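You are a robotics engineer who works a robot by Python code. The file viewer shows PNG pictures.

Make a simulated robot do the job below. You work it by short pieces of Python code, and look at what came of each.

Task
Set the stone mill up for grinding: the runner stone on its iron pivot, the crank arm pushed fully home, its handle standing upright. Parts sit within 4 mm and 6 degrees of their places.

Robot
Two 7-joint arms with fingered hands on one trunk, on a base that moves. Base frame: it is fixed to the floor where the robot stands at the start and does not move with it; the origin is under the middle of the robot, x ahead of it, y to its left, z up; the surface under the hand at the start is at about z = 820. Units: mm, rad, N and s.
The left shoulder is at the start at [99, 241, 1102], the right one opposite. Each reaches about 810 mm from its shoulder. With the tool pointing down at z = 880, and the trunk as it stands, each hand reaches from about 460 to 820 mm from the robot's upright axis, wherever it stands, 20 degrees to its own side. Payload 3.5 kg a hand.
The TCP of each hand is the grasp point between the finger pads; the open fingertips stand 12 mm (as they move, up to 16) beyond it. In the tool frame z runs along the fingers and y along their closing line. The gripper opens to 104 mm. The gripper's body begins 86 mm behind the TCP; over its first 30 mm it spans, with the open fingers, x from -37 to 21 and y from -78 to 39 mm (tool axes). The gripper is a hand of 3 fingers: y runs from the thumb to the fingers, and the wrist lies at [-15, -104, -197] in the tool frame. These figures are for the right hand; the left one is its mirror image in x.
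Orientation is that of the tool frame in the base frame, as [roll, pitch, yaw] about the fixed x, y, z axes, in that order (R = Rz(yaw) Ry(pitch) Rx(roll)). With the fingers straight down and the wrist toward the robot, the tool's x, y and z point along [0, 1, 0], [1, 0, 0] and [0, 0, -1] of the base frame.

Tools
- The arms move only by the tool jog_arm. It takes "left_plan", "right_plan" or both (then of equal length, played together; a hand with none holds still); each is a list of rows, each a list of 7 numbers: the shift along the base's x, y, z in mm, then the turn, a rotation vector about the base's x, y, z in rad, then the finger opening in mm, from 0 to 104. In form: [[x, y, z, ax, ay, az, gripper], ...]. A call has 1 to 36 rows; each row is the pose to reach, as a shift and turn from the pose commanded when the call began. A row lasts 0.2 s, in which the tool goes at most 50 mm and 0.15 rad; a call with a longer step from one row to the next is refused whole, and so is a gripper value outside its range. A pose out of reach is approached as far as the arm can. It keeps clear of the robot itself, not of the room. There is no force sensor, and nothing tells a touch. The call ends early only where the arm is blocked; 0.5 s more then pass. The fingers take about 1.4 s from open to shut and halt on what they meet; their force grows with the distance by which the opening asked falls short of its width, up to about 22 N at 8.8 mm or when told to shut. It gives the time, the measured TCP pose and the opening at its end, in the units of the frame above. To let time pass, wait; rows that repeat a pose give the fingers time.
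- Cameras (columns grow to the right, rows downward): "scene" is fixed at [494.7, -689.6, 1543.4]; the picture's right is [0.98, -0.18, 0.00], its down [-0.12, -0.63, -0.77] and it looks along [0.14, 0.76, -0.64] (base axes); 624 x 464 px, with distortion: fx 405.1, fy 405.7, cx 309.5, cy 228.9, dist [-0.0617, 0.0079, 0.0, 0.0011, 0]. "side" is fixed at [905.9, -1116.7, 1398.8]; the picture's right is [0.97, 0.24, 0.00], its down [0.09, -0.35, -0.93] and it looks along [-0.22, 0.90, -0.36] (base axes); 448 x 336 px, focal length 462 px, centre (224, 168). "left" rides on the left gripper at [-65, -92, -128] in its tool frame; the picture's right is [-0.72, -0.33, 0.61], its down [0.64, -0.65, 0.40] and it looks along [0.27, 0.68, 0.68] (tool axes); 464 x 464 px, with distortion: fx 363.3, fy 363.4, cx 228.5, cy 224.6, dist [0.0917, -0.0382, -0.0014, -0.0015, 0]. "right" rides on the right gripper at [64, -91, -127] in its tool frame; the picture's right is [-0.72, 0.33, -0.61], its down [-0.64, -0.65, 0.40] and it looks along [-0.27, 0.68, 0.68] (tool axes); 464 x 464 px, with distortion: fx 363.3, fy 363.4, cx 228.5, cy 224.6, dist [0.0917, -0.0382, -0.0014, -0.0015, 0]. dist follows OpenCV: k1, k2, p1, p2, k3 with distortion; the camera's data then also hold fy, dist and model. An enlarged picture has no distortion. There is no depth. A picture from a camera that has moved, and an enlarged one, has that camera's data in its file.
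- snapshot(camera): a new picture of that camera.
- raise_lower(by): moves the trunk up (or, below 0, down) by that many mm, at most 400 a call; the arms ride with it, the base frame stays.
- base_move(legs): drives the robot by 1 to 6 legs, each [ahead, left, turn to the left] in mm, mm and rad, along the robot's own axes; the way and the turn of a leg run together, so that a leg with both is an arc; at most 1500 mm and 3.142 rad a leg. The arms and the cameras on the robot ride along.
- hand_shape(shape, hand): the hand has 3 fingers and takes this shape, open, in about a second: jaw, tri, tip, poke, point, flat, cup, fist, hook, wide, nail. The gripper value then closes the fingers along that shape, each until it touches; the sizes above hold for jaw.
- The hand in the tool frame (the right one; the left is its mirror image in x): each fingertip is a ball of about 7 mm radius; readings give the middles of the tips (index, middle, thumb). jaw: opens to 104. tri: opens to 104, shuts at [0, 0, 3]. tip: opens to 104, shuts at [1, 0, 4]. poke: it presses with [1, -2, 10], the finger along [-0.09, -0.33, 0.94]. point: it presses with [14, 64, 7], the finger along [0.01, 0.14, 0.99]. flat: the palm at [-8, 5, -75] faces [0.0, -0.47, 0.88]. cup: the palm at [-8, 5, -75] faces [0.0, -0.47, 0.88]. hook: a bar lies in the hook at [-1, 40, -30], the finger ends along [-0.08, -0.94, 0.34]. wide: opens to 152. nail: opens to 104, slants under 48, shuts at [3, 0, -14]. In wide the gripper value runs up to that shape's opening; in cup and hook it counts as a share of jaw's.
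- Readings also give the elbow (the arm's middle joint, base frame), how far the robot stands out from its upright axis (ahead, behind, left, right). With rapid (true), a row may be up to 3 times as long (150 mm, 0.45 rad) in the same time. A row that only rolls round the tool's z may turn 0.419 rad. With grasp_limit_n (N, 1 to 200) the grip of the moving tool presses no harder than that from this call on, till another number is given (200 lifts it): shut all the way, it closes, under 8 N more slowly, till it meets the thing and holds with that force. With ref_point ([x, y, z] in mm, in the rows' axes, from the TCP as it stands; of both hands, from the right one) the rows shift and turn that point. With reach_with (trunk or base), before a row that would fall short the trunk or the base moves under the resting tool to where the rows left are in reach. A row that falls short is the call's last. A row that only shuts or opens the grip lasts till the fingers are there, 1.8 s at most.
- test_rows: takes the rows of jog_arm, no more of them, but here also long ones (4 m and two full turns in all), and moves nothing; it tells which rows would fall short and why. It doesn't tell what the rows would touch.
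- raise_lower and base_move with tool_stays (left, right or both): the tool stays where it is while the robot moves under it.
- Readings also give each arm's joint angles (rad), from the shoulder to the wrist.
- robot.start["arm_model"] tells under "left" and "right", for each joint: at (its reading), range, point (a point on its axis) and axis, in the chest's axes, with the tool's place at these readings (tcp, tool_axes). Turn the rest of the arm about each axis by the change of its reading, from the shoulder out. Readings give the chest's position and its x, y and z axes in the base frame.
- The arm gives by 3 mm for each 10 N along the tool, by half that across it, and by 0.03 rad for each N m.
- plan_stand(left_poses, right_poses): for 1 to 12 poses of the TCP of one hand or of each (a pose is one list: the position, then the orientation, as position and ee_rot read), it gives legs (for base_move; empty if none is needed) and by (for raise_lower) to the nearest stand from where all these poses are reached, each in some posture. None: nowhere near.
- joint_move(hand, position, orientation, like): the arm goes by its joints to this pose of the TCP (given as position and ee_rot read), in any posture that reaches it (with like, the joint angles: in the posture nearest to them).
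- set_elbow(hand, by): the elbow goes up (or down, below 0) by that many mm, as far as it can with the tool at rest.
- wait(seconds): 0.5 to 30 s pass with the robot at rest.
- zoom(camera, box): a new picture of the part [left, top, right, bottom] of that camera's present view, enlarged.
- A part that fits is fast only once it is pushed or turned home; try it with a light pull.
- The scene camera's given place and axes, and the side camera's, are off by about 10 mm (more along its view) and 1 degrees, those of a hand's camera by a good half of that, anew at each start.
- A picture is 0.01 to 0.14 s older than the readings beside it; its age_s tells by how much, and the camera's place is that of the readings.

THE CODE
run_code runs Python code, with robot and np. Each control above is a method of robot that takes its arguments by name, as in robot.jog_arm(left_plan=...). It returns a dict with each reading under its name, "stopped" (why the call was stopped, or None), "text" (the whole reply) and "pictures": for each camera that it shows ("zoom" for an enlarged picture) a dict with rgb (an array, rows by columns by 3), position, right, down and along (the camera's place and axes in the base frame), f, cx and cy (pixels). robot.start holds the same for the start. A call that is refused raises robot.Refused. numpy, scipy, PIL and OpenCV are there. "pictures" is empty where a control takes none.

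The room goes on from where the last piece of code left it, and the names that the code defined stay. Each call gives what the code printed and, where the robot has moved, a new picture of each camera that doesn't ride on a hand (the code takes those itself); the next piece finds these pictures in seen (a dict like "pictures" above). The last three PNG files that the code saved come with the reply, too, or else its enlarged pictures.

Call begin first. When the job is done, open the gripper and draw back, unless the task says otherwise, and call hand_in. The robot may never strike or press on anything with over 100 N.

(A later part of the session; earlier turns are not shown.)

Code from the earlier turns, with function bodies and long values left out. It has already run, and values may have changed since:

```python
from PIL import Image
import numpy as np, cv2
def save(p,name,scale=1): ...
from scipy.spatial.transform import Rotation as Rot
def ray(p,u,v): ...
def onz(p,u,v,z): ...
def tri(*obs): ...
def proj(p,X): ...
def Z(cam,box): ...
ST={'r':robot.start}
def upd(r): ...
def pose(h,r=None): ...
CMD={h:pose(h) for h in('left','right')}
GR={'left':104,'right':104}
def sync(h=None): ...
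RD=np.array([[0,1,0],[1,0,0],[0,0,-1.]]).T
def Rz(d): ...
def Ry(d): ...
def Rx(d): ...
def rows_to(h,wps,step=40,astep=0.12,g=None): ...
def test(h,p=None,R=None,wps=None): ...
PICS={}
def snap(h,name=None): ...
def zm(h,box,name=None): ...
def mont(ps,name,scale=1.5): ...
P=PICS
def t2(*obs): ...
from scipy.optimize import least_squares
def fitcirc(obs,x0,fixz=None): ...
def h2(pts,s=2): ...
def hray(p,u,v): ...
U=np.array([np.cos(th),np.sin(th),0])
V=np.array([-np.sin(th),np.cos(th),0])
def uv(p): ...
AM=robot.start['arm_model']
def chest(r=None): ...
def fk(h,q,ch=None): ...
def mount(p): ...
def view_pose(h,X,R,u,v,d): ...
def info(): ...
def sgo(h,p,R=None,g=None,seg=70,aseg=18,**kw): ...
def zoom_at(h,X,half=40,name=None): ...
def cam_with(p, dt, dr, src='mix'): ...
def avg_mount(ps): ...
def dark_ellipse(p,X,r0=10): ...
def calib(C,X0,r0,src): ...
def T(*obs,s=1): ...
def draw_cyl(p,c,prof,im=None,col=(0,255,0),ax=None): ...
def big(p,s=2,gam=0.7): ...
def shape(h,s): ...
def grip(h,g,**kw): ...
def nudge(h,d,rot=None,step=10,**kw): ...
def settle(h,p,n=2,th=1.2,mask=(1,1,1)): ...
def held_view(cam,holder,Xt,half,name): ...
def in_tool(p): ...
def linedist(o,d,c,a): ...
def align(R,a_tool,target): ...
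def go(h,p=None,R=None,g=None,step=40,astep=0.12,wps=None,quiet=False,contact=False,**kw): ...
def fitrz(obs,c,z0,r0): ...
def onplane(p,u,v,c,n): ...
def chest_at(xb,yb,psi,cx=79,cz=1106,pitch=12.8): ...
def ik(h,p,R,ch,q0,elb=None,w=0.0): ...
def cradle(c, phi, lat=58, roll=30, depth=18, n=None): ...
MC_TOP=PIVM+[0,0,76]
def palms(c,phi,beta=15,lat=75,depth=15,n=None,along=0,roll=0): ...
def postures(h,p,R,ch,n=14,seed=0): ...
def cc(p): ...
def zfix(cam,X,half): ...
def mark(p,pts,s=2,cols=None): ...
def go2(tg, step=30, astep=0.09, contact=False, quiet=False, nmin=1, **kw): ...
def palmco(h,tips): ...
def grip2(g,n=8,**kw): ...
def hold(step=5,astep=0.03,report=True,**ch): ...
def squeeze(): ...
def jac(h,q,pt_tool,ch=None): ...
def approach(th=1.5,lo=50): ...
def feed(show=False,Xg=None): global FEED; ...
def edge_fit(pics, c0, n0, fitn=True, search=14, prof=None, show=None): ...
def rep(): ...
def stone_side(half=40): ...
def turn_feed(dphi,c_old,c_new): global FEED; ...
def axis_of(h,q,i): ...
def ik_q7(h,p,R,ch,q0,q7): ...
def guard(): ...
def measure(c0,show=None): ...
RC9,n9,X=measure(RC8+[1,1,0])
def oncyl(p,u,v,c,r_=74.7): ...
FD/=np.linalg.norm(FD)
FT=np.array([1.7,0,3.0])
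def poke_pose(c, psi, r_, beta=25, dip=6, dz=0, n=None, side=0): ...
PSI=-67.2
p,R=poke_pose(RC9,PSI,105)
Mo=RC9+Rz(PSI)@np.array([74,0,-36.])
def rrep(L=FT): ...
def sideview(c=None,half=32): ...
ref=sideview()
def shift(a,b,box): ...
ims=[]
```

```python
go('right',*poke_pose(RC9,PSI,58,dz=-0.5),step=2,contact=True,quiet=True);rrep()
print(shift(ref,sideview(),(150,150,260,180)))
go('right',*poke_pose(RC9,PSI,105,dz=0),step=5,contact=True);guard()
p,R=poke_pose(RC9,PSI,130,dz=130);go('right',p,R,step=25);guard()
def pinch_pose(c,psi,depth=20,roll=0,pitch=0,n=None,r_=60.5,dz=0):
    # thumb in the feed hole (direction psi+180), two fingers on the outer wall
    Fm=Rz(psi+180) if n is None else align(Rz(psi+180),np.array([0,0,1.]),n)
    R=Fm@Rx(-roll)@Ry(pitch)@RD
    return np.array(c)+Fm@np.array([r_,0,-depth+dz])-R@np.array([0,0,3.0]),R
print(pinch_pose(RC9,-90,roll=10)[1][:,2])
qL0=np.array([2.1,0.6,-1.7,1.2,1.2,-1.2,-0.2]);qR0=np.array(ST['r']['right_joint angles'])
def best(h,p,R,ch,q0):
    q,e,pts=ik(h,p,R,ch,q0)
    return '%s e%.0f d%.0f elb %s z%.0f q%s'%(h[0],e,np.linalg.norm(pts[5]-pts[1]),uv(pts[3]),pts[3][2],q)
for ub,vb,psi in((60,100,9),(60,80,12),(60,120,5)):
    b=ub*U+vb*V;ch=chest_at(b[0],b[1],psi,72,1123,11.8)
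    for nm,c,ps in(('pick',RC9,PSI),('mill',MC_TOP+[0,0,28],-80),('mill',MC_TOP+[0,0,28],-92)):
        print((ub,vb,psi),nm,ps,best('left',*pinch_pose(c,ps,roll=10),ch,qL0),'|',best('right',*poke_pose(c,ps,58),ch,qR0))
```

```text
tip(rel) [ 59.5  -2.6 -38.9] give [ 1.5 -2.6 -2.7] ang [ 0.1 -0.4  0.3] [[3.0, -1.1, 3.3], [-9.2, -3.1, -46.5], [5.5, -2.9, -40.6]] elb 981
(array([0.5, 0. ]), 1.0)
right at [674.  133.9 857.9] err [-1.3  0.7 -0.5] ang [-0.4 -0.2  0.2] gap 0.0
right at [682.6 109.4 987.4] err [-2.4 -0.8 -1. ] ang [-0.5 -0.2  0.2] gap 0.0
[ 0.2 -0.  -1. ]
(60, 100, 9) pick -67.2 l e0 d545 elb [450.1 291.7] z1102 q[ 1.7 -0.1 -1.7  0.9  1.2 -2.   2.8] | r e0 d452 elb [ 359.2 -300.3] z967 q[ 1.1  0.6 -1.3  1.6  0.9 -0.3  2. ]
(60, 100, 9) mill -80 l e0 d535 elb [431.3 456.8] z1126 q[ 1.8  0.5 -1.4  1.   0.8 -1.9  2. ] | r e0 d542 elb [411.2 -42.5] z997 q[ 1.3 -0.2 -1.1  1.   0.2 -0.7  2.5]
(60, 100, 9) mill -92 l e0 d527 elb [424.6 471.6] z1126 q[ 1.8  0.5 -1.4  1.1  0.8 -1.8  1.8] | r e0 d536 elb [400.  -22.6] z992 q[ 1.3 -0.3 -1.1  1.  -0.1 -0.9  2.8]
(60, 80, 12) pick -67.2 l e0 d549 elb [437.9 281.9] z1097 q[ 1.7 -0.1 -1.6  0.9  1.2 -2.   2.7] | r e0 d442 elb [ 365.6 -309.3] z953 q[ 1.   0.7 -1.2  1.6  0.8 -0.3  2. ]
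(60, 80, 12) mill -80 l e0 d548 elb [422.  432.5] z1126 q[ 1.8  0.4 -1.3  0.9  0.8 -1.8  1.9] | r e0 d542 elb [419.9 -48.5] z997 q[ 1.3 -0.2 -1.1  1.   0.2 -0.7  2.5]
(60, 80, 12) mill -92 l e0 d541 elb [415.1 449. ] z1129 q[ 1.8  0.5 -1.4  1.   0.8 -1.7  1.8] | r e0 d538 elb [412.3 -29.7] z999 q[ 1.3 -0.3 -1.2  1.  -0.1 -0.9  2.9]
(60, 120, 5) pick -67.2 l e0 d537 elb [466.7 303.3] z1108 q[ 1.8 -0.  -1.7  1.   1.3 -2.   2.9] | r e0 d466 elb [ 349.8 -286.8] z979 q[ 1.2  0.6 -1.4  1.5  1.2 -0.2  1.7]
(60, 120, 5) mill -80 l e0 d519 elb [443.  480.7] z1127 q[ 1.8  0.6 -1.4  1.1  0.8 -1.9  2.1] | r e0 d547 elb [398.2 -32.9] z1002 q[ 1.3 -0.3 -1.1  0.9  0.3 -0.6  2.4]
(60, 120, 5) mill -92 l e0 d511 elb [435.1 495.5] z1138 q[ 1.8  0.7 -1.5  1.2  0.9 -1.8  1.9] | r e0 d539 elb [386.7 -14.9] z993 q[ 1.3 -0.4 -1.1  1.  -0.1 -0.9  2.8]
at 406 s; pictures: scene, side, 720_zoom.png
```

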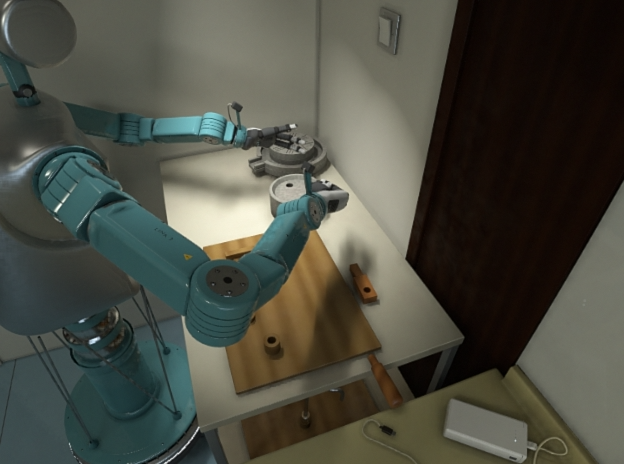

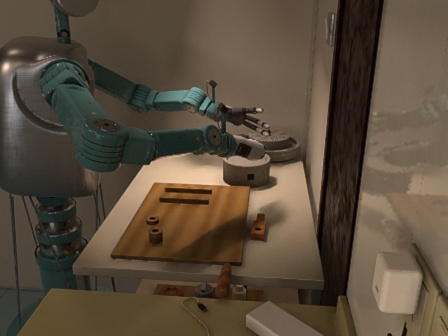

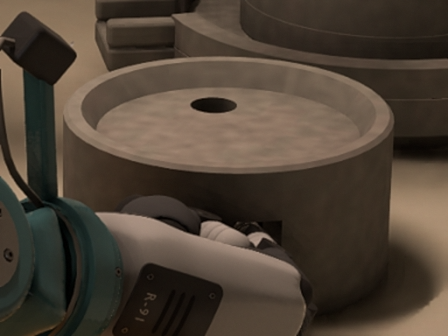

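```python
Pf=RC9+Rz(PSI+180)@np.array([73.5,0,0]);RCn=Pf+Rz(-20)@(RC9-Pf);print(RCn,uv(RCn),uv(RC9))
for cz,cx,pit in((1123,72,11.8),(1145,64,10.5)):
  for ub,vb,psi in((65,90,11),):
    b=ub*U+vb*V;ch=chest_at(b[0],b[1],psi,cx,cz,pit)
    for beta in(25,35):
      for nm,c,ps in(('pick',RCn,-87),('mill',MC_TOP+[0,0,28],-85)):
        q,e,pts=ik_q7('right',*poke_pose(c,ps,58,beta=beta),ch,qR0,2.5)
        print(cz,beta,nm,best('left',*pinch_pose(c,ps,roll=8),ch,qL0),'| r e%.0f d%.0f elb %s z%.0f q%s'%(e,np.linalg.norm(pts[5]-pts[1]),uv(pts[3]),pts[3][2],q))
```

```text
[610.2 227.6 895.1] [638.3 129.3] [663.8 131. ]
1123 25 pick l e0 d508 elb [449.4 330.9] z1087 q[ 1.7  0.1 -1.6  1.2  1.  -2.   2.6] | r e0 d364 elb [ 286.1 -275. ] z872 q[ 0.6  0.5 -0.8  2.  -0.  -0.8  2.5]
1123 25 mill l e0 d542 elb [427.9 448.4] z1137 q[ 1.8  0.4 -1.5  0.9  0.9 -1.8  1.9] | r e0 d532 elb [399.9 -27.8] z970 q[ 1.2 -0.3 -0.9  1.  -0.1 -0.8  2.5]
1123 35 pick l e0 d508 elb [449.4 330.9] z1087 q[ 1.7  0.1 -1.6  1.2  1.  -2.   2.6] | r e0 d359 elb [ 304.4 -275. ] z882 q[ 0.7  0.5 -0.8  2.   0.2 -1.   2.5]
1123 35 mill l e0 d542 elb [427.9 448.4] z1137 q[ 1.8  0.4 -1.5  0.9  0.9 -1.8  1.9] | r e0 d537 elb [410.6 -24.7] z991 q[ 1.2 -0.3 -0.9  1.   0.1 -0.9  2.5]
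1145 25 pick l e0 d517 elb [439.3 324.1] z1094 q[ 1.6  0.  -1.6  1.2  1.  -2.   2.5] | r e0 d383 elb [ 275. -269.] z890 q[ 0.5  0.5 -0.8  1.9 -0.  -0.7  2.5]
1145 25 mill l e0 d548 elb [424.1 439.1] z1140 q[ 1.7  0.4 -1.4  0.9  0.8 -1.8  1.9] | r e0 d543 elb [387.2 -22.1] z989 q[ 1.1 -0.3 -0.9  0.9 -0.1 -0.7  2.5]
1145 35 pick l e0 d517 elb [439.3 324.1] z1094 q[ 1.6  0.  -1.6  1.2  1.  -2.   2.5] | r e0 d377 elb [ 294.1 -271.9] z902 q[ 0.6  0.5 -0.8  1.9  0.2 -0.9  2.5]
1145 35 mill l e0 d548 elb [424.1 439.1] z1140 q[ 1.7  0.4 -1.4  0.9  0.8 -1.8  1.9] | r e0 d546 elb [399.7 -20.9] z1011 q[ 1.2 -0.3 -0.9  0.9  0.1 -0.8  2.5]
at 406 s; pictures: none, as the robot has not moved
```

```python
def swivel_scan(h,p,R,ch,q0,zs):
    out=[];q=np.array(q0,float)
    lo,hi=np.array(AM[h]['range']).T
    for z in zs:
        def res(q):
            pp,RR,pts=fk(h,q,ch)
            return np.array(list(pp-p)+list(Rot.from_matrix(RR@R.T).as_rotvec()*300)+[(pts[3][2]-z)*0.2])
        s=least_squares(res,np.clip(q,lo+1e-3,hi-1e-3),bounds=(lo,hi),max_nfev=60);q=s.x;pp,RR,pts=fk(h,q,ch)
        out.append('     e%.0f d%.0f elb %s z%.0f q%s'%(np.linalg.norm(s.fun[:6]),np.linalg.norm(pts[5]-pts[1]),uv(pts[3]),pts[3][2],q))
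    return '\n'.join(out)
b=65*U+90*V;ch=chest_at(b[0],b[1],11,64,1145,10.5)
for nm,c,ps,roll,pit in(('pick',RC9,PSI,8,0),('pick',RC9,PSI,8,8),('pick75',RC9+[-10,-2,0],-75,8,0),('mill',MC_TOP+[0,0,28],-80,8,0),('mill',MC_TOP,-80,8,0)):
    print(nm,roll,pit);print(swivel_scan('left',*pinch_pose(c,ps,roll=roll,pitch=pit),ch,qL0,(1120,1160,1200)))
    q,e,pts=ik_q7('right',*poke_pose(c,ps,58,beta=30),ch,qR0,2.5)
    print('   r e%.0f d%.0f elb %s z%.0f q%s'%(e,np.linalg.norm(pts[5]-pts[1]),uv(pts[3]),pts[3][2],q))
```

```text
pick 8 0
     e0 d559 elb [436.  271.1] z1120 q[ 1.7 -0.1 -1.8  0.8  1.3 -1.9  2.7]
     e0 d559 elb [431.2 250.9] z1160 q[ 1.9 -0.2 -2.3  0.8  1.8 -1.7  2.7]
     e2 d557 elb [423.4 232.6] z1180 q[ 2.  -0.3 -2.6  0.8  2.1 -1.6  2.7]
   r e0 d455 elb [ 387.1 -305.2] z1023 q[ 1.3  0.7 -1.6  1.5  0.6 -0.2  2.5]
pick 8 8
     e0 d538 elb [441.9 315. ] z1120 q[ 1.7 -0.  -1.7  1.   1.3 -1.9  2.8]
     e0 d538 elb [441.1 303.3] z1160 q[ 1.9 -0.  -2.   1.   1.6 -1.7  2.8]
     e0 d538 elb [431.  271.6] z1200 q[ 2.  -0.2 -2.4  1.   2.  -1.5  2.7]
   r e0 d455 elb [ 387.1 -305.2] z1023 q[ 1.3  0.7 -1.6  1.5  0.6 -0.2  2.5]
pick75 8 0
     e0 d542 elb [440.  294.8] z1120 q[ 1.7 -0.1 -1.8  1.   1.2 -1.9  2.7]
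     e0 d542 elb [437.8 279.5] z1160 q[ 1.9 -0.1 -2.1  1.   1.6 -1.7  2.7]
     e0 d542 elb [422.5 239.5] z1199 q[ 2.  -0.3 -2.6  1.   2.1 -1.5  2.6]
   r e0 d421 elb [ 345.5 -306. ] z965 q[ 0.9  0.7 -1.2  1.7  0.4 -0.5  2.5]
mill 8 0
     e0 d552 elb [428.  425.5] z1120 q[ 1.6  0.4 -1.1  0.9  0.5 -1.9  1.8]
     e0 d552 elb [425.6 433.4] z1160 q[ 1.8  0.4 -1.6  0.9  1.  -1.8  2. ]
     e0 d552 elb [423.6 423.1] z1200 q[ 2.   0.4 -2.1  0.9  1.4 -1.6  2.1]
   r e0 d548 elb [412.9 -39.8] z1020 q[ 1.3 -0.2 -1.1  0.9  0.3 -0.7  2.5]
mill 8 0
     e0 d551 elb [425.9 431.9] z1120 q[ 1.7  0.4 -1.3  0.9  0.7 -1.8  1.9]
     e0 d551 elb [425.7 433.1] z1160 q[ 1.8  0.4 -1.8  0.9  1.1 -1.7  2. ]
     e0 d551 elb [425.8 415.6] z1200 q[ 2.   0.3 -2.3  0.9  1.5 -1.5  2.1]
   r e0 d554 elb [405.2 -34.3] z1010 q[ 1.2 -0.3 -1.1  0.8  0.2 -0.6  2.5]
at 406 s; pictures: none, as the robot has not moved
```

```python
sync()
go('left',CMD['left'][0]+[0,0,40]);guard()
def drive_to(u,v,psi,**kw):
    x,y,hd=ST['r']['robot x, y, heading'];legs=[]
    dpsi=np.radians(psi)-hd
    if abs(dpsi)>0.01: upd(robot.base_move(legs=[[0,0,float(dpsi)]],**kw))
    x,y,hd=ST['r']['robot x, y, heading'];d=u*U+v*V-np.array([x,y,0]);d=Rz(-np.degrees(hd))@d
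    if np.linalg.norm(d)>4: upd(robot.base_move(legs=[[float(d[0]),float(d[1]),0]],**kw))
    sync();x,y,hd=ST['r']['robot x, y, heading'];print('base uv',uv([x,y]),np.degrees(hd))
drive_to(62,90,11);info()
upd(robot.raise_lower(by=-20,tool_stays='both'));sync();info()
```

```text
left at [ 636.6  300.5 1015.9] err [-1.5 -0.9  0. ] ang [ 0.1  0.1 -0. ] gap 12.7
base uv [63.5 90.7] 10.714310768946394
left tcp [ 689.2  114.3 1015.8] elbow [332.5, 438.7, 1022.3] uv [397.  381.3] wrist uv [538.7 148.1] [581.1 120.2] q [1.204, 0.223, -1.129, 1.559, 0.353, -0.841, 2.48]
right tcp [665.3 -79.7 986.8] elbow [291.0, -392.7, 1098.4] uv [ 226.  -433.4] wrist uv [ 468.1 -306.8] [ 513.5 -283.8] q [0.778, 1.339, -0.878, 1.944, 0.857, -0.255, 2.279]
base [48.5, 99.5, 0.187] out [709.0, 240.0, 351.0, 598.0] chest [104.9, 108.6, 1167.2] [-260.0, 494.0]
left tcp [ 689.2  114.9 1014.7] elbow [339.5, 443.4, 1010.9] uv [404.7 384.8] wrist uv [539.1 149.1] [581.5 121.4] q [1.237, 0.227, -1.114, 1.6, 0.372, -0.894, 2.477]
right tcp [665.  -80.1 986.6] elbow [291.5, -395.2, 1091.3] uv [ 226.1 -435.9] wrist uv [ 468.9 -305.7] [ 514.3 -282.7] q [0.803, 1.374, -0.852, 1.986, 0.897, -0.283, 2.276]
base [48.5, 99.7, 0.187] out [709.0, 240.0, 352.0, 601.0] chest [110.7, 110.8, 1148.9] [-240.0, 514.0]
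at 411 s; pictures: scene, side
```

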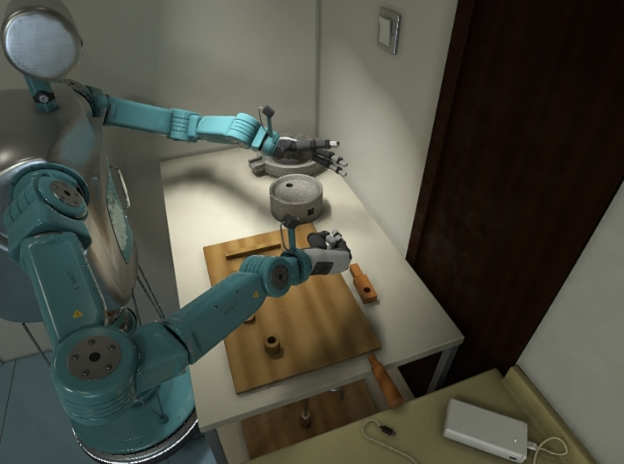

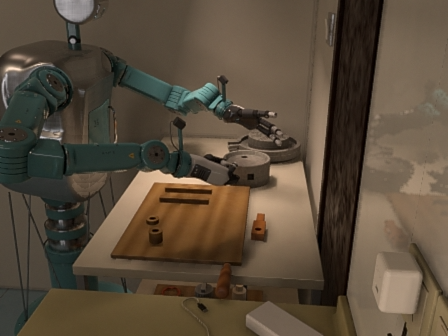

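```python
shape('left','tri');grip('left',38)
sgo('left',[680,170,1010],Rz(30)@RD,aseg=20);guard()
upd(robot.set_elbow(hand='left',by=100));info()
p,R=pinch_pose(RC9,PSI,roll=6,pitch=4,dz=95);print(test('left',p,R))
sgo('left',p,R,aseg=20);guard();info()
```

```text
tri 97.7 [[-8.6, 59.1, 2.8], [9.4, 59.5, 3.6], [-6.2, -55.3, 2.6]]
grip 38 35.1 [[-7.8, 25.0, 4.1], [9.1, 26.1, 4.4], [0.0, -25.1, 2.8]] [ 689.1  114.8 1014.5]
left at [ 681.   169.4 1012.4] err [ 1.  -0.6  2.4] ang [-0.   0.2  0. ] gap 36.6
left tcp [ 680.9  169.  1012.3] elbow [352.5, 280.9, 1265.7] uv [392.1 222.3] wrist uv [596.1  38.1] [626.9  49.9] q [2.283, -0.346, -2.431, 0.895, 2.005, -1.075, 1.414]
right tcp [664.6 -79.9 986.6] elbow [288.3, -396.8, 1094.0] uv [ 222.7 -437. ] wrist uv [ 468.5 -306.3] [ 513.9 -283.4] q [0.81, 1.377, -0.859, 1.988, 0.895, -0.283, 2.278]
base [48.6, 99.7, 0.187] out [693.0, 240.0, 308.0, 600.0] chest [110.7, 110.2, 1149.1] [-240.0, 514.0]
every row is in reach
left fingertips at the last pose, as now bent (base frame): [[611.0, 317.0, 969.0], [594.0, 310.0, 967.0], [622.0, 265.0, 973.0]]
left at [610.9 290.2 972.9] err [-0.4  1.1 -0.2] ang [-0. -0. -0.] gap 36.6
left tcp [610.9 290.2 972.9] elbow [387.6, 354.4, 1185.7] uv [438.3 289.4] wrist uv [636.1  93.2] [633.7 123.6] q [1.915, -0.077, -1.787, 0.864, 1.491, -1.981, 2.662]
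right tcp [664.  -79.1 986.7] elbow [293.6, -396.0, 1091.1] uv [ 228.  -437.1] wrist uv [ 469.3 -306.3] [ 514.7 -283.2] q [0.813, 1.384, -0.855, 1.997, 0.897, -0.284, 2.283]
base [48.5, 99.7, 0.187] out [676.0, 240.0, 297.0, 601.0] chest [113.0, 110.4, 1145.3] [-241.0, 513.0]
at 427 s; pictures: scene, side
```

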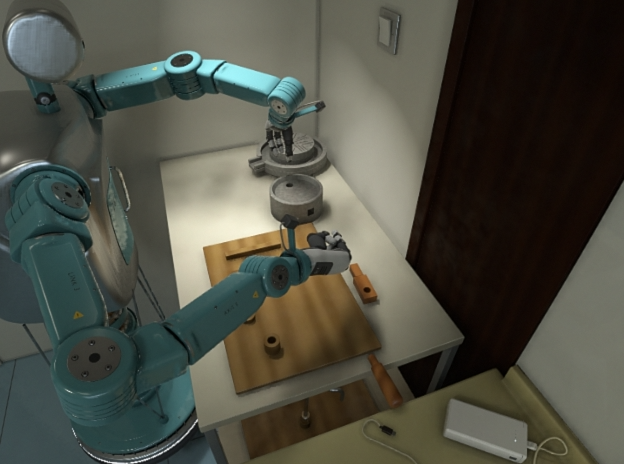

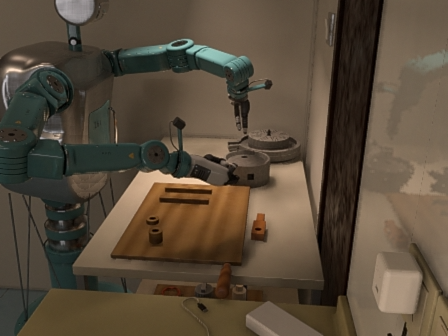

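```python
p,R=poke_pose(RC9,PSI,112,beta=30,dz=50);go('right',p,R,step=25);guard()
go('left',*pinch_pose(RC9,PSI,roll=6,pitch=4,dz=55),step=15);guard()
FEED=RC9+Rz(PSI+180)@np.array([35.9,0,-11.5])
X=feed(True)
ps=[zoom_at(h,RC9,150) for h in('left','right')]
c,n=edge_fit(ps,RC9,[0,0,1.],search=10,show='a.png',fitn=False);print(np.degrees(np.arctan2(*(X-c)[1::-1])),np.linalg.norm((X-c)[:2]))
print(ST['r']['left_fingertips'])
```

```text
right at [676.5 126.7 909.4] err [-1.4 -0.   0.9] ang [ 0.2  0.1 -0.1] gap 0.0
left at [612.2 289.8 932.5] err [ 0.9  0.7 -0.6] ang [ 0.2 -0.1 -0.1] gap 36.6
   feed in cams(mm) [ 24.7  49.4 -44.3  66.2] world [621.  267.4 883.7] [0.9, 0.9]
runner [635.  234.3 894.5] tilt [-0. -0.] pts 370 med 0.6120280860059863
112.9242478322542 35.95410804405925
[[-8.6, 25.5, 4.0], [9.1, 26.1, 4.4], [-0.1, -26.0, 2.2]]
at 430 s; pictures: scene, side, b.png, a.png
```

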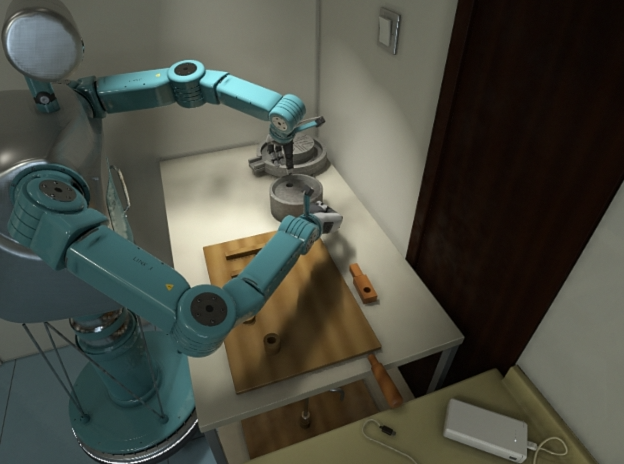

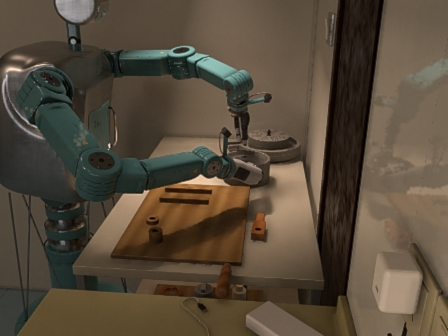

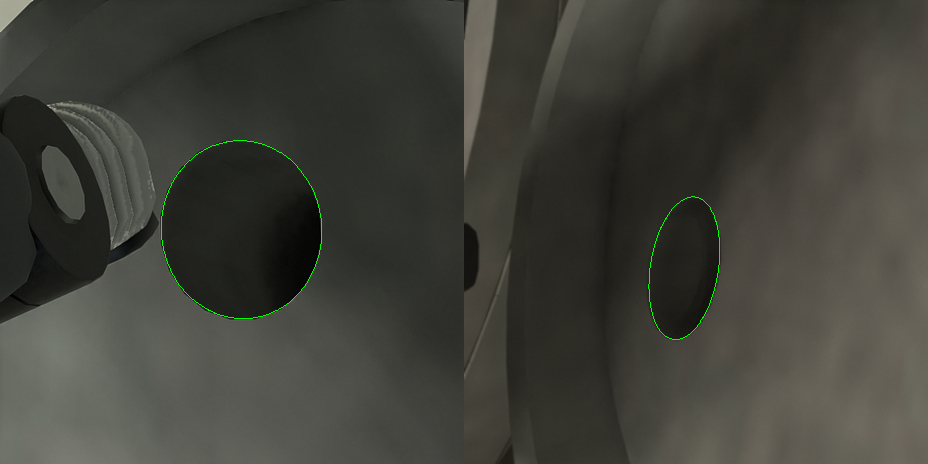

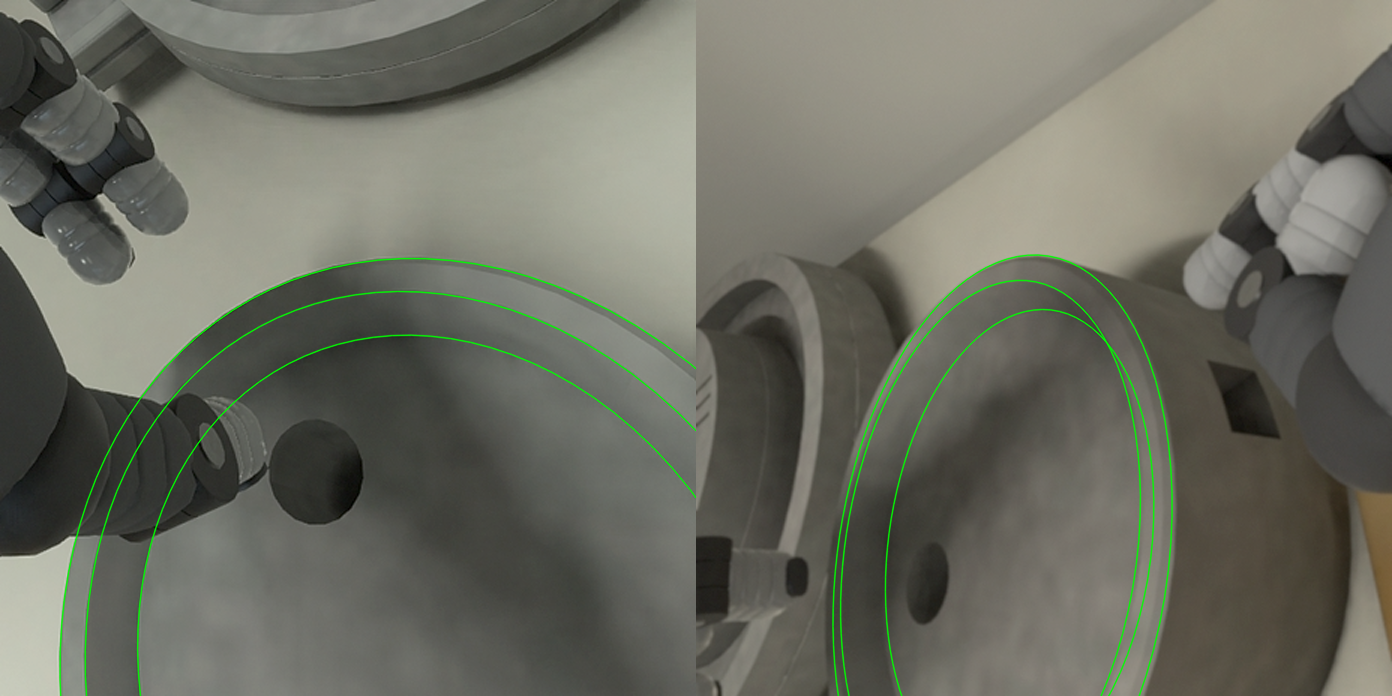

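```python
RCa=np.array([635.0,234.0,895.1]);PSI=-67.1
PP=dict(roll=6,pitch=4,r_=61,depth=24)
grip('left',34)
def lrep():
    t,R=pose('left');Fm=Rz(PSI+180);r=ST['r'];tips=[Fm.T@(t+R@np.array(f)-RCa) for f in r['left_fingertips']]
    print('  tips(rel)',np.array(tips).ravel(),'give',Fm.T@(t-CMD['left'][0]),'ang',Fm.T@np.degrees(Rot.from_matrix(R@CMD['left'][1].T).as_rotvec()),'gap',r['left_finger_gap'],'q',np.array(r['left_joint angles']))
ims=[]
for dz in(22,10,4,0):
    r=go('left',*pinch_pose(RCa,PSI,dz=dz,**PP),step=6 if dz>10 else 2,contact=True,quiet=True);guard();print(dz);lrep()
    ims.append(big(zoom_at('left',FEED+Rz(PSI+180)@[10,0,0],70),1))
mont(ims[1:],'a.png',1);save(zoom_at('right',FEED+[0,0,5],70),'b.png',1.5)
```

```text
grip 34 33.2 [[-8.5, 23.7, 4.1], [8.9, 23.7, 4.3], [0.0, -22.3, 3.6]] [612.4 289.8 932.3]
22
  tips(rel) [84.8 -8.3 -3.2 84.9  9.  -5.2 36.1  1.  -0.3] give [0.3 0.5 0.6] ang [-0.1 -0.1 -0.2] gap 35.4 q [ 1.8 -0.1 -1.8  0.9  1.4 -1.9  2.7]
10
  tips(rel) [ 86.1  -9.9 -14.1  86.1   7.4 -16.1  37.4  -0.6 -11.2] give [ 1.5 -1.1  1.7] ang [-0.1 -0.1 -0.2] gap 35.4 q [ 1.7 -0.1 -1.8  0.8  1.4 -1.9  2.7]
4
  tips(rel) [ 85.7  -9.2 -20.2  85.8   8.1 -22.2  37.    0.1 -17.3] give [ 1.2 -0.4  1.6] ang [-0.1 -0.1 -0.2] gap 35.4 q [ 1.7 -0.1 -1.8  0.8  1.4 -1.9  2.7]
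0
  tips(rel) [ 84.   -9.2 -23.9  84.    8.  -25.9  35.3   0.1 -21.2] give [-0.6 -0.4  1.8] ang [ 0.  -0.2 -0.2] gap 35.4 q [ 1.7 -0.1 -1.8  0.8  1.3 -1.9  2.7]
at 436 s; pictures: scene, side, a.png, b.png
```

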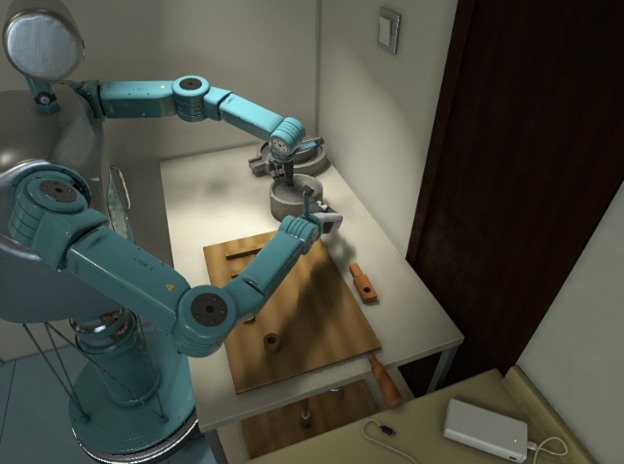

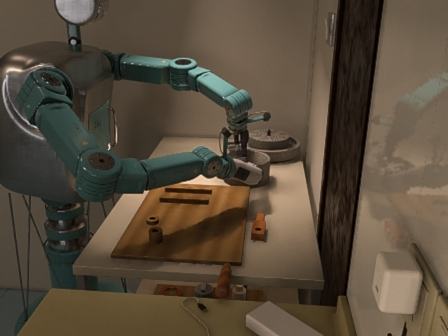

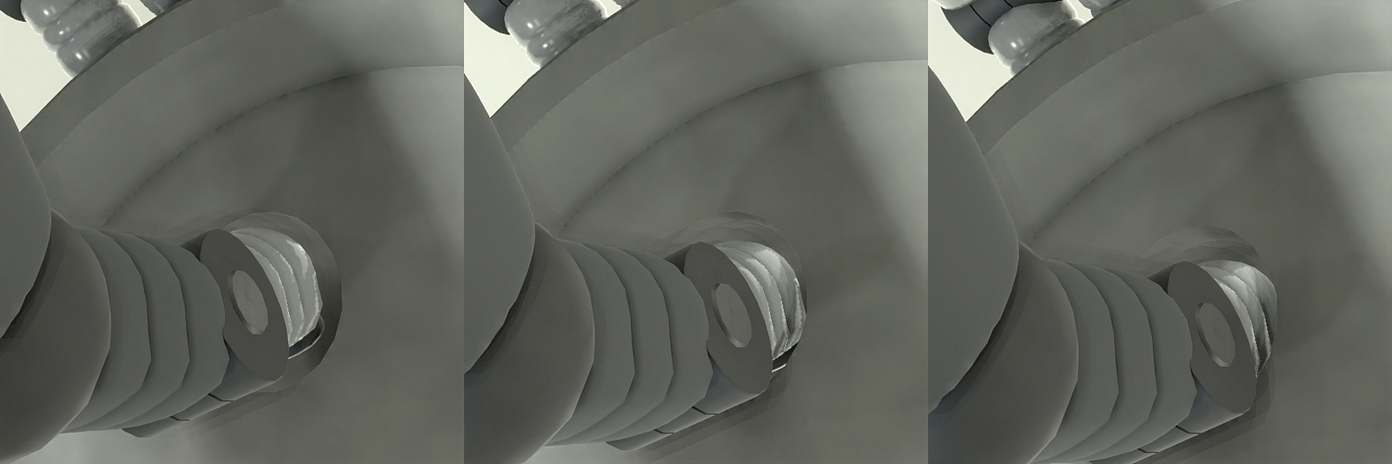

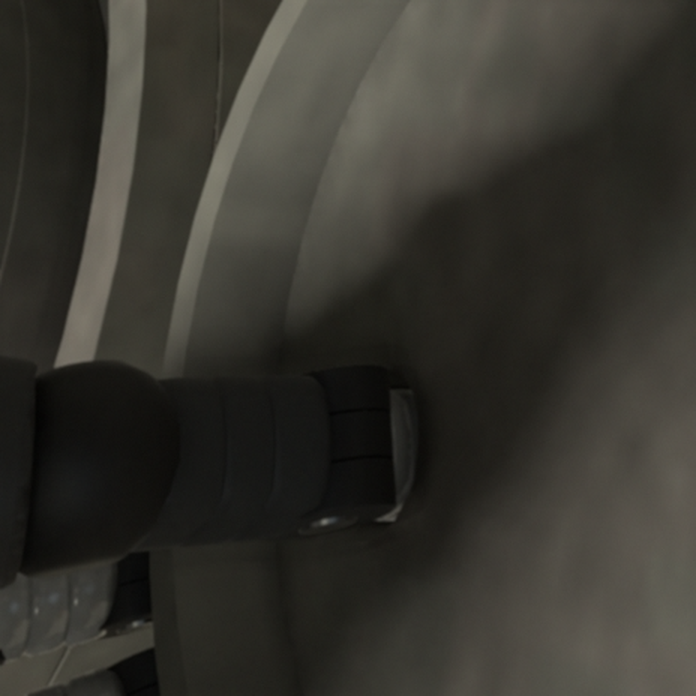

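```python
nudge('left',[0,0,-1],step=2,contact=True,quiet=True)
grip('left',0,grasp_limit_n=200);lrep()
RC9=RCa.copy();ref=zfix('scene',RCa-[0,0,20],40)
def stone_pose(c0,n0=(0,0,1.),show=None,search=10):
    ps=[zoom_at(h,c0,150) for h in('left','right')]
    return edge_fit(ps,c0,np.array(n0),search=search,show=show)
c,n=stone_pose(RCa)
z0=zoom_at('left',FEED+Rz(PSI+180)@[10,0,0],70)
for dz in(3,6,9,12):
    r=go('left',*pinch_pose(RCa,PSI,dz=dz,**PP),step=1.5,contact=True,quiet=True);guard();print(dz);lrep()
    c,n=stone_pose(c,n)
    if c[2]>898: break
z1=zoom_at('left',FEED+Rz(PSI+180)@[10,0,0]+[0,0,5],70)
mont([big(z0,1),big(z1,1)],'a.png',1.5);save(sideview(),'b.png',1.5)
```

```text
grip 0 24.9 [[-7.7, 17.6, 3.1], [8.2, 16.9, 3.5], [0.0, -19.8, 2.3]] [611.6 289.5 873.9]
  tips(rel) [ 77.5  -8.2 -24.6  76.9   7.5 -26.6  40.3  -0.  -22.2] give [-1.  -0.4  0.8] ang [-0.1 -0.2 -0.3] gap 24.9 q [ 1.7 -0.1 -1.8  0.8  1.3 -1.9  2.7]
runner [634.2 232.6 895.3] tilt [-0.7 -0.3] pts 332 med 0.5873749830538476
3
  tips(rel) [ 77.6  -8.1 -25.6  79.2   7.  -27.1  42.   -0.1 -23.1] give [ 0.4 -0.3 -3.4] ang [-0.  -0.2 -0.3] gap 21.2 q [ 1.7 -0.1 -1.8  0.8  1.3 -1.9  2.7]
runner [634.8 232.7 895.3] tilt [-0.4 -0.6] pts 303 med 0.47810689847721605
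6
  tips(rel) [ 76.8  -8.5 -23.5  78.4   6.6 -24.9  41.2  -0.5 -20.9] give [-0.5 -0.7 -4.2] ang [ 0.2 -0.1 -0.3] gap 20.7 q [ 1.7 -0.1 -1.8  0.8  1.3 -1.9  2.7]
runner [634.5 233.  895.3] tilt [-0.5 -0.4] pts 332 med 0.5090145690233219
9
  tips(rel) [ 76.2  -9.8 -20.5  77.8   5.4 -22.   39.8  -2.2 -18. ] give [-1.1 -1.9 -4.3] ang [ 0.  -0.3 -0.2] gap 20.5 q [ 1.7 -0.1 -1.8  0.8  1.3 -1.9  2.7]
runner [635.2 232.8 896.5] tilt [-0.4 -1. ] pts 324 med 0.524323514784262
12
  tips(rel) [ 78.5 -10.4  -3.6  78.4   5.8  -6.2  62.7  -2.8   2.2] give [ 4.4 -1.8  8.6] ang [-0.4  0.2  0. ] gap 18.8 q [ 1.7 -0.1 -1.8  0.9  1.3 -1.9  2.7]
runner [635.  233.6 895.3] tilt [ 0.1 -0.9] pts 345 med 0.48030669888817856
at 441 s; pictures: scene, side, a.png, b.png
```

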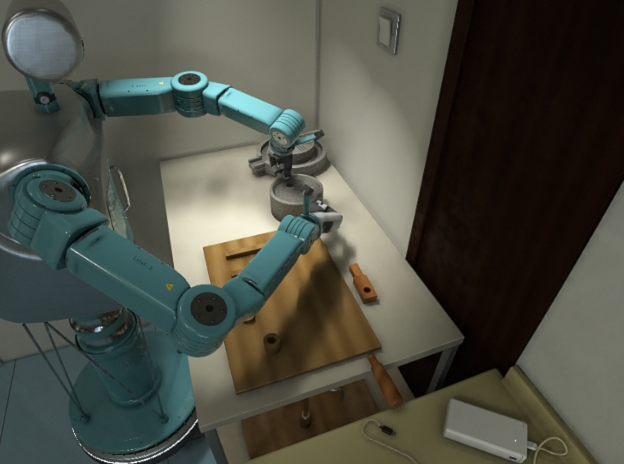

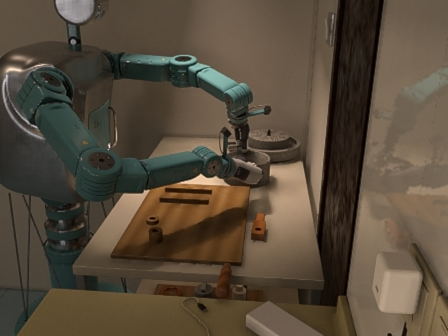

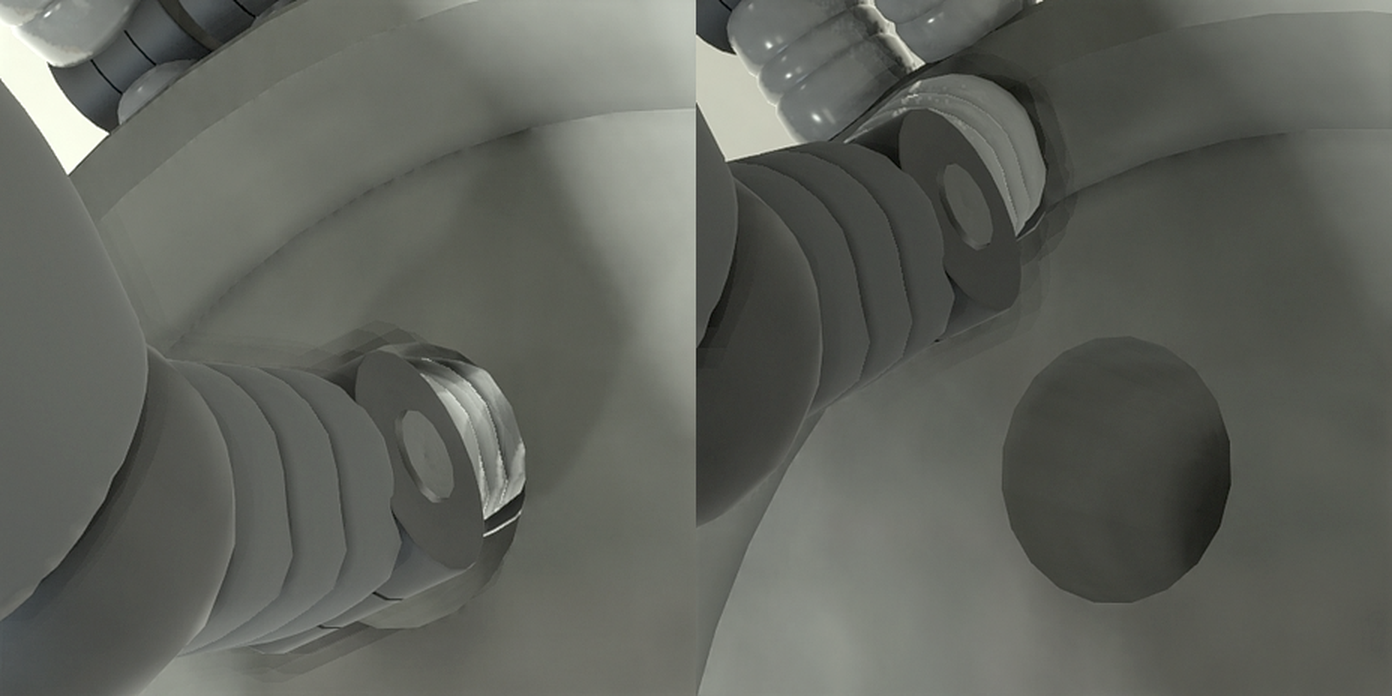

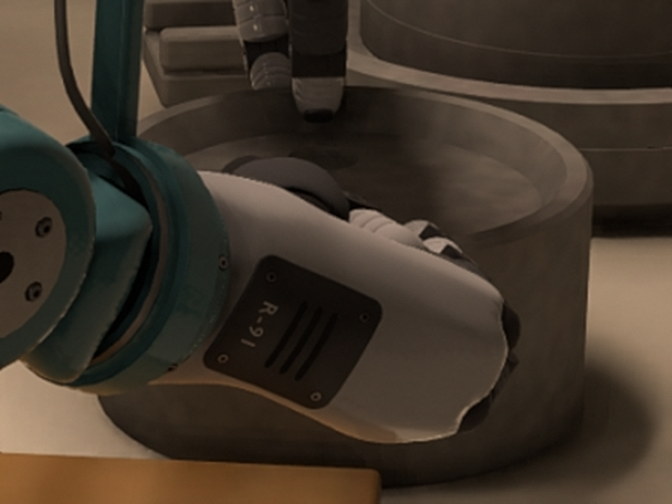

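```python
grip('left',36)
go('left',*pinch_pose(RCa,PSI,dz=60,**PP),step=10,contact=True);guard()
go('right',*poke_pose(RCa,PSI,150,beta=30,dz=50),step=20);guard()
r=shape('right','point');GR['right']=104;r=upd(robot.wait(seconds=1));print(r['right_fingertips'])
X=feed();c,n=stone_pose(RCa);print(np.degrees(np.arctan2(*(X-c)[1::-1])))
t,R=pose('right');a=zfix('scene',t,60)
pts=[t+R@np.array(f) for f in r['right_fingertips']]
Image.fromarray(mark(a,pts,1.5)).save('a.png');save(snap('right'),'b.png',1.5)
```

```text
grip 36 36.1 [[-8.5, 25.6, 3.7], [8.1, 25.1, 4.7], [-0.9, -27.0, 2.8]] [612.3 290.7 886.9]
left at [610.5 290.1 935.1] err [-0.4 -0.2  1. ] ang [ 0.  -0.1  0. ] gap 36.1
right at [691.3  93.  908.4] err [-1.4  0.5 -0.1] ang [0.1 0.1 0.3] gap 0.0
point 0.0 [[13.8, 66.3, -0.7], [-10.2, -7.0, -54.5], [18.9, 33.1, -26.3]]
[[13.4, 62.8, 0.2], [-10.5, -7.5, -57.5], [18.1, 31.1, -27.0]]
   feed in cams(mm) [ 25.5  50.2 -54.5  73.4] world [621.1 266.9 883.9] [0.3, 0.3]
runner [635.4 232.8 896.2] tilt [ 0.4 -1.2] pts 325 med 0.4585419755837866
112.73643622063989
at 448 s; pictures: scene, side, a.png, b.png
```

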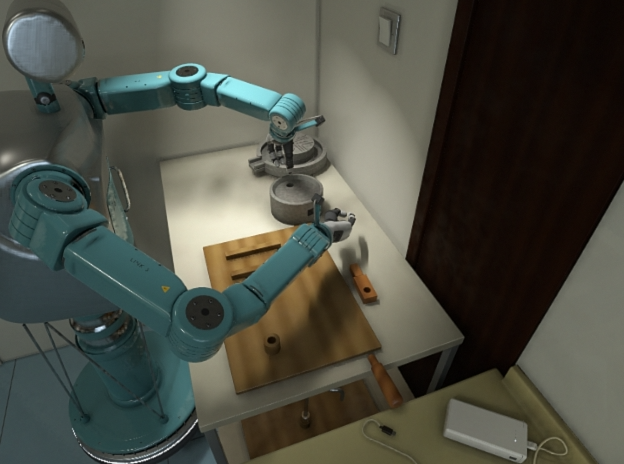

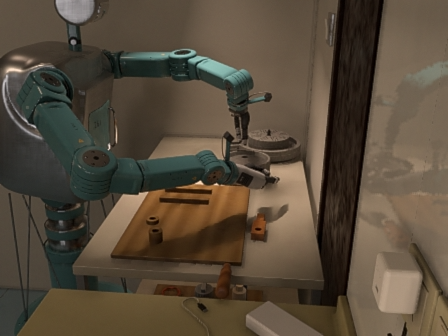

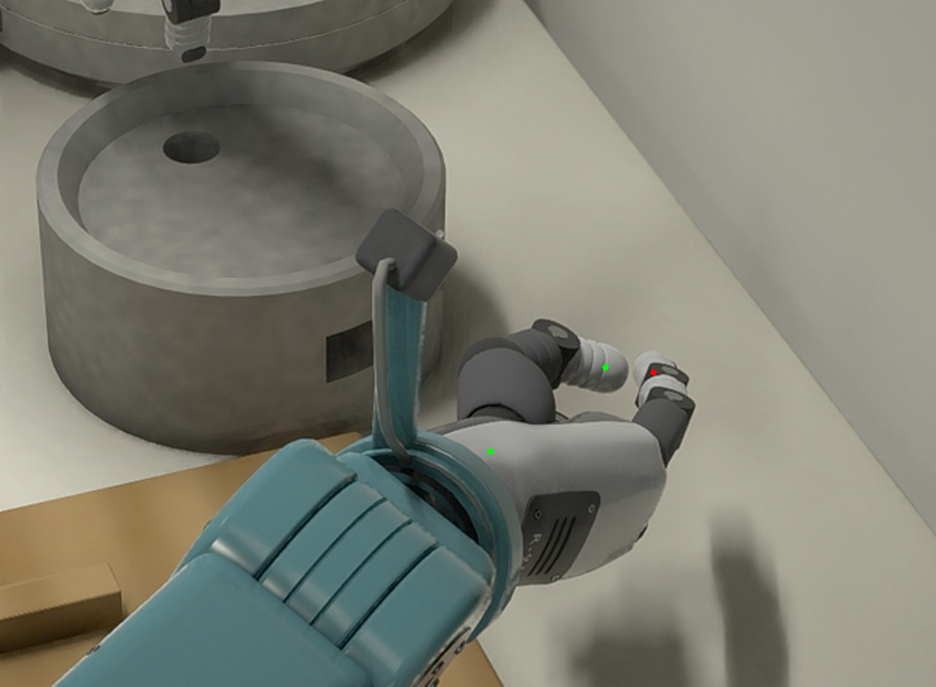

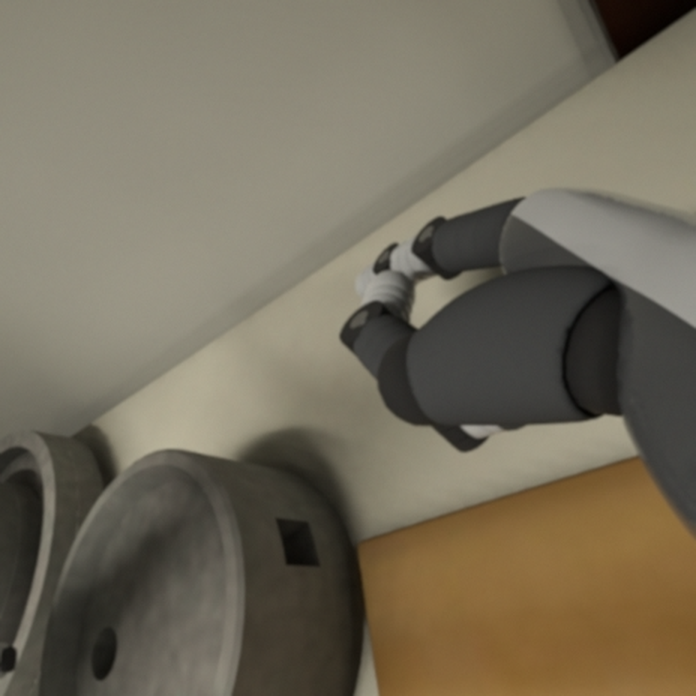

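```python
r=shape('right','tip');grip('right',104);r=upd(robot.wait(seconds=1));print(r['right_fingertips'])
t,R=pose('right');a=zfix('scene',t,60);PICS['tip_s']=a;a['holder']=(t,R)
pts=[t+R@np.array(f) for f in r['right_fingertips']]
b=zm('right',[200,100,400,300],'tip_r');b['holder']=(t,R)
Image.fromarray(mark(a,pts,1.5)).save('a.png');save(b,'b.png',1.5);save(snap('right'),'c.png',1.5)
```

```text
tip 92.5 [[0.6, 59.5, 2.0], [-9.1, -3.8, -47.8], [0.9, -53.4, 2.7]]
grip 104 97.3 [[0.1, 57.3, 2.2], [-9.1, -3.1, -46.4], [-0.6, -59.8, 2.0]] [691.2  93.3 908.4]
[[0.1, 57.3, 2.2], [-9.1, -3.1, -46.4], [-0.2, -58.9, 2.1]]
at 452 s; pictures: scene, side, a.png, b.png, c.png
```

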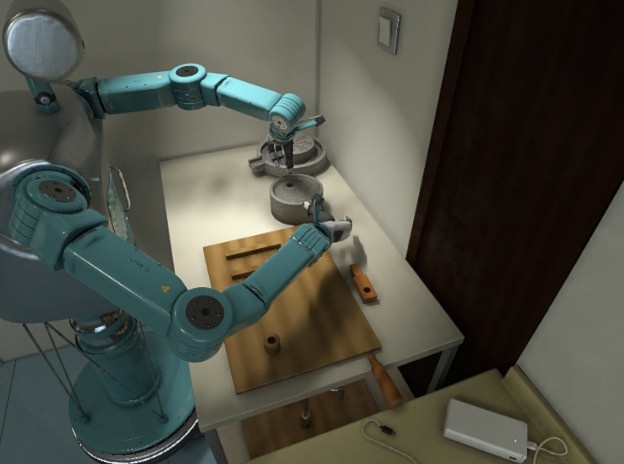

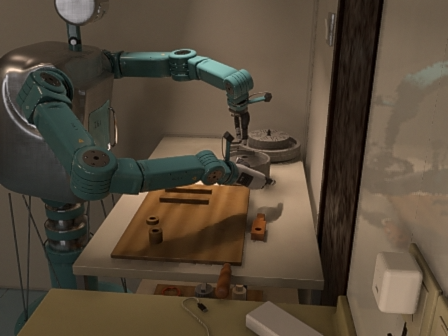

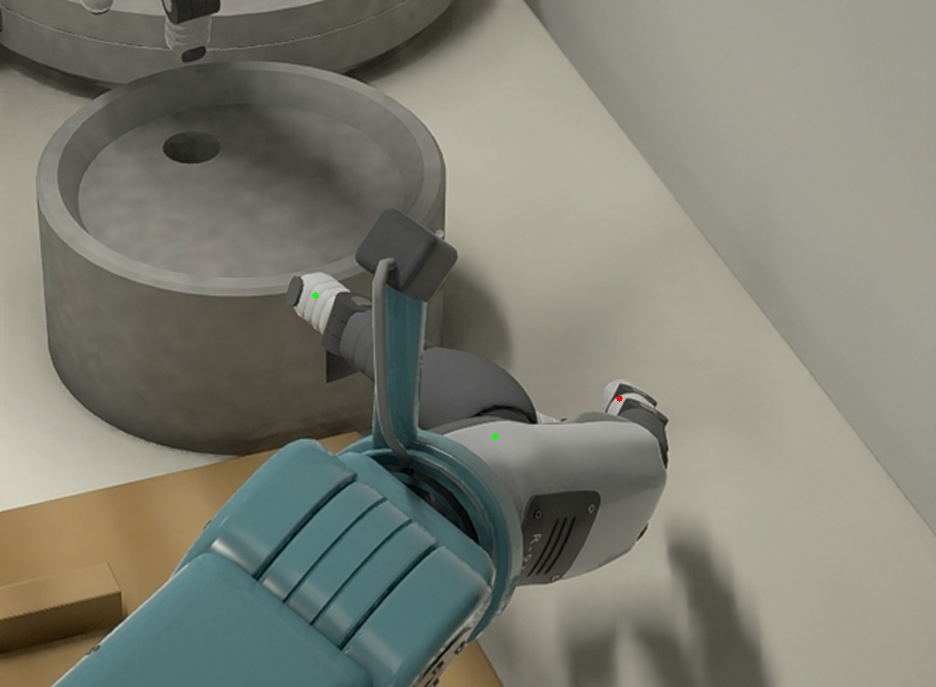

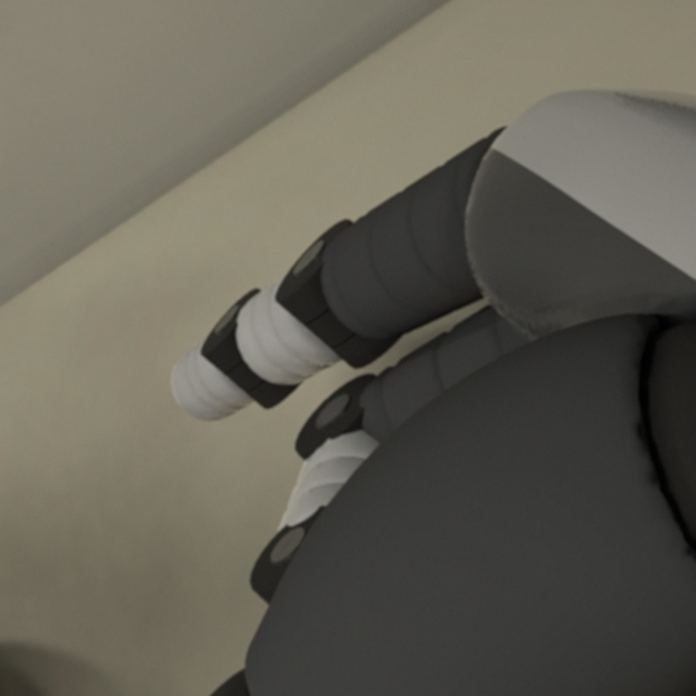

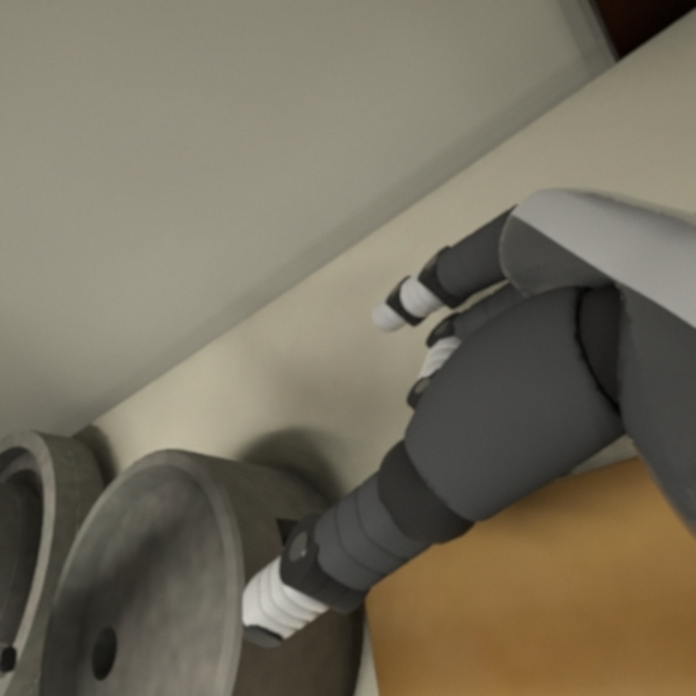

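```python
q=in_tool(P['tip_r'])
def onx(q,u,v,x):
    o,d=ray(q,u,v);return o+d*(x-o[0])/d[0]
print('tip check',proj(q,[0.1,57.3,2.2])*1.5)
for nm,(u,v),xs in(('iDIP',(225,318),(8,10,12)),('iPIP',(309,255),(11,13,15)),('mPIP',(332,411),(-3,-1,1)),('mDIP',(286,545),(-3,-1,1))):
    print(nm,[onx(q,u/1.5,v/1.5,x) for x in xs])
a=zfix('side',t+R@np.array([0,30,-20]),28);a['holder']=(t,R);save(a,'a.png',2)
```

```text
tip check [[208.6 384.8]]
iDIP [array([ 8. , 58.8, -9.5]), array([ 10. ,  53.4, -13.6]), array([ 12. ,  47.9, -17.7])]
iPIP [array([ 11. ,  52.4, -33.6]), array([ 13. ,  46.9, -37. ]), array([ 15. ,  41.4, -40.5])]
mPIP [array([ -3. ,  31.6, -31. ]), array([ -1. ,  27.8, -33.8]), array([  1. ,  23.9, -36.7])]
mDIP [array([ -3. ,   5.3, -29.9]), array([ -1. ,   2.2, -32.7]), array([  1. ,  -1. , -35.6])]
at 454 s; pictures: a.png
```

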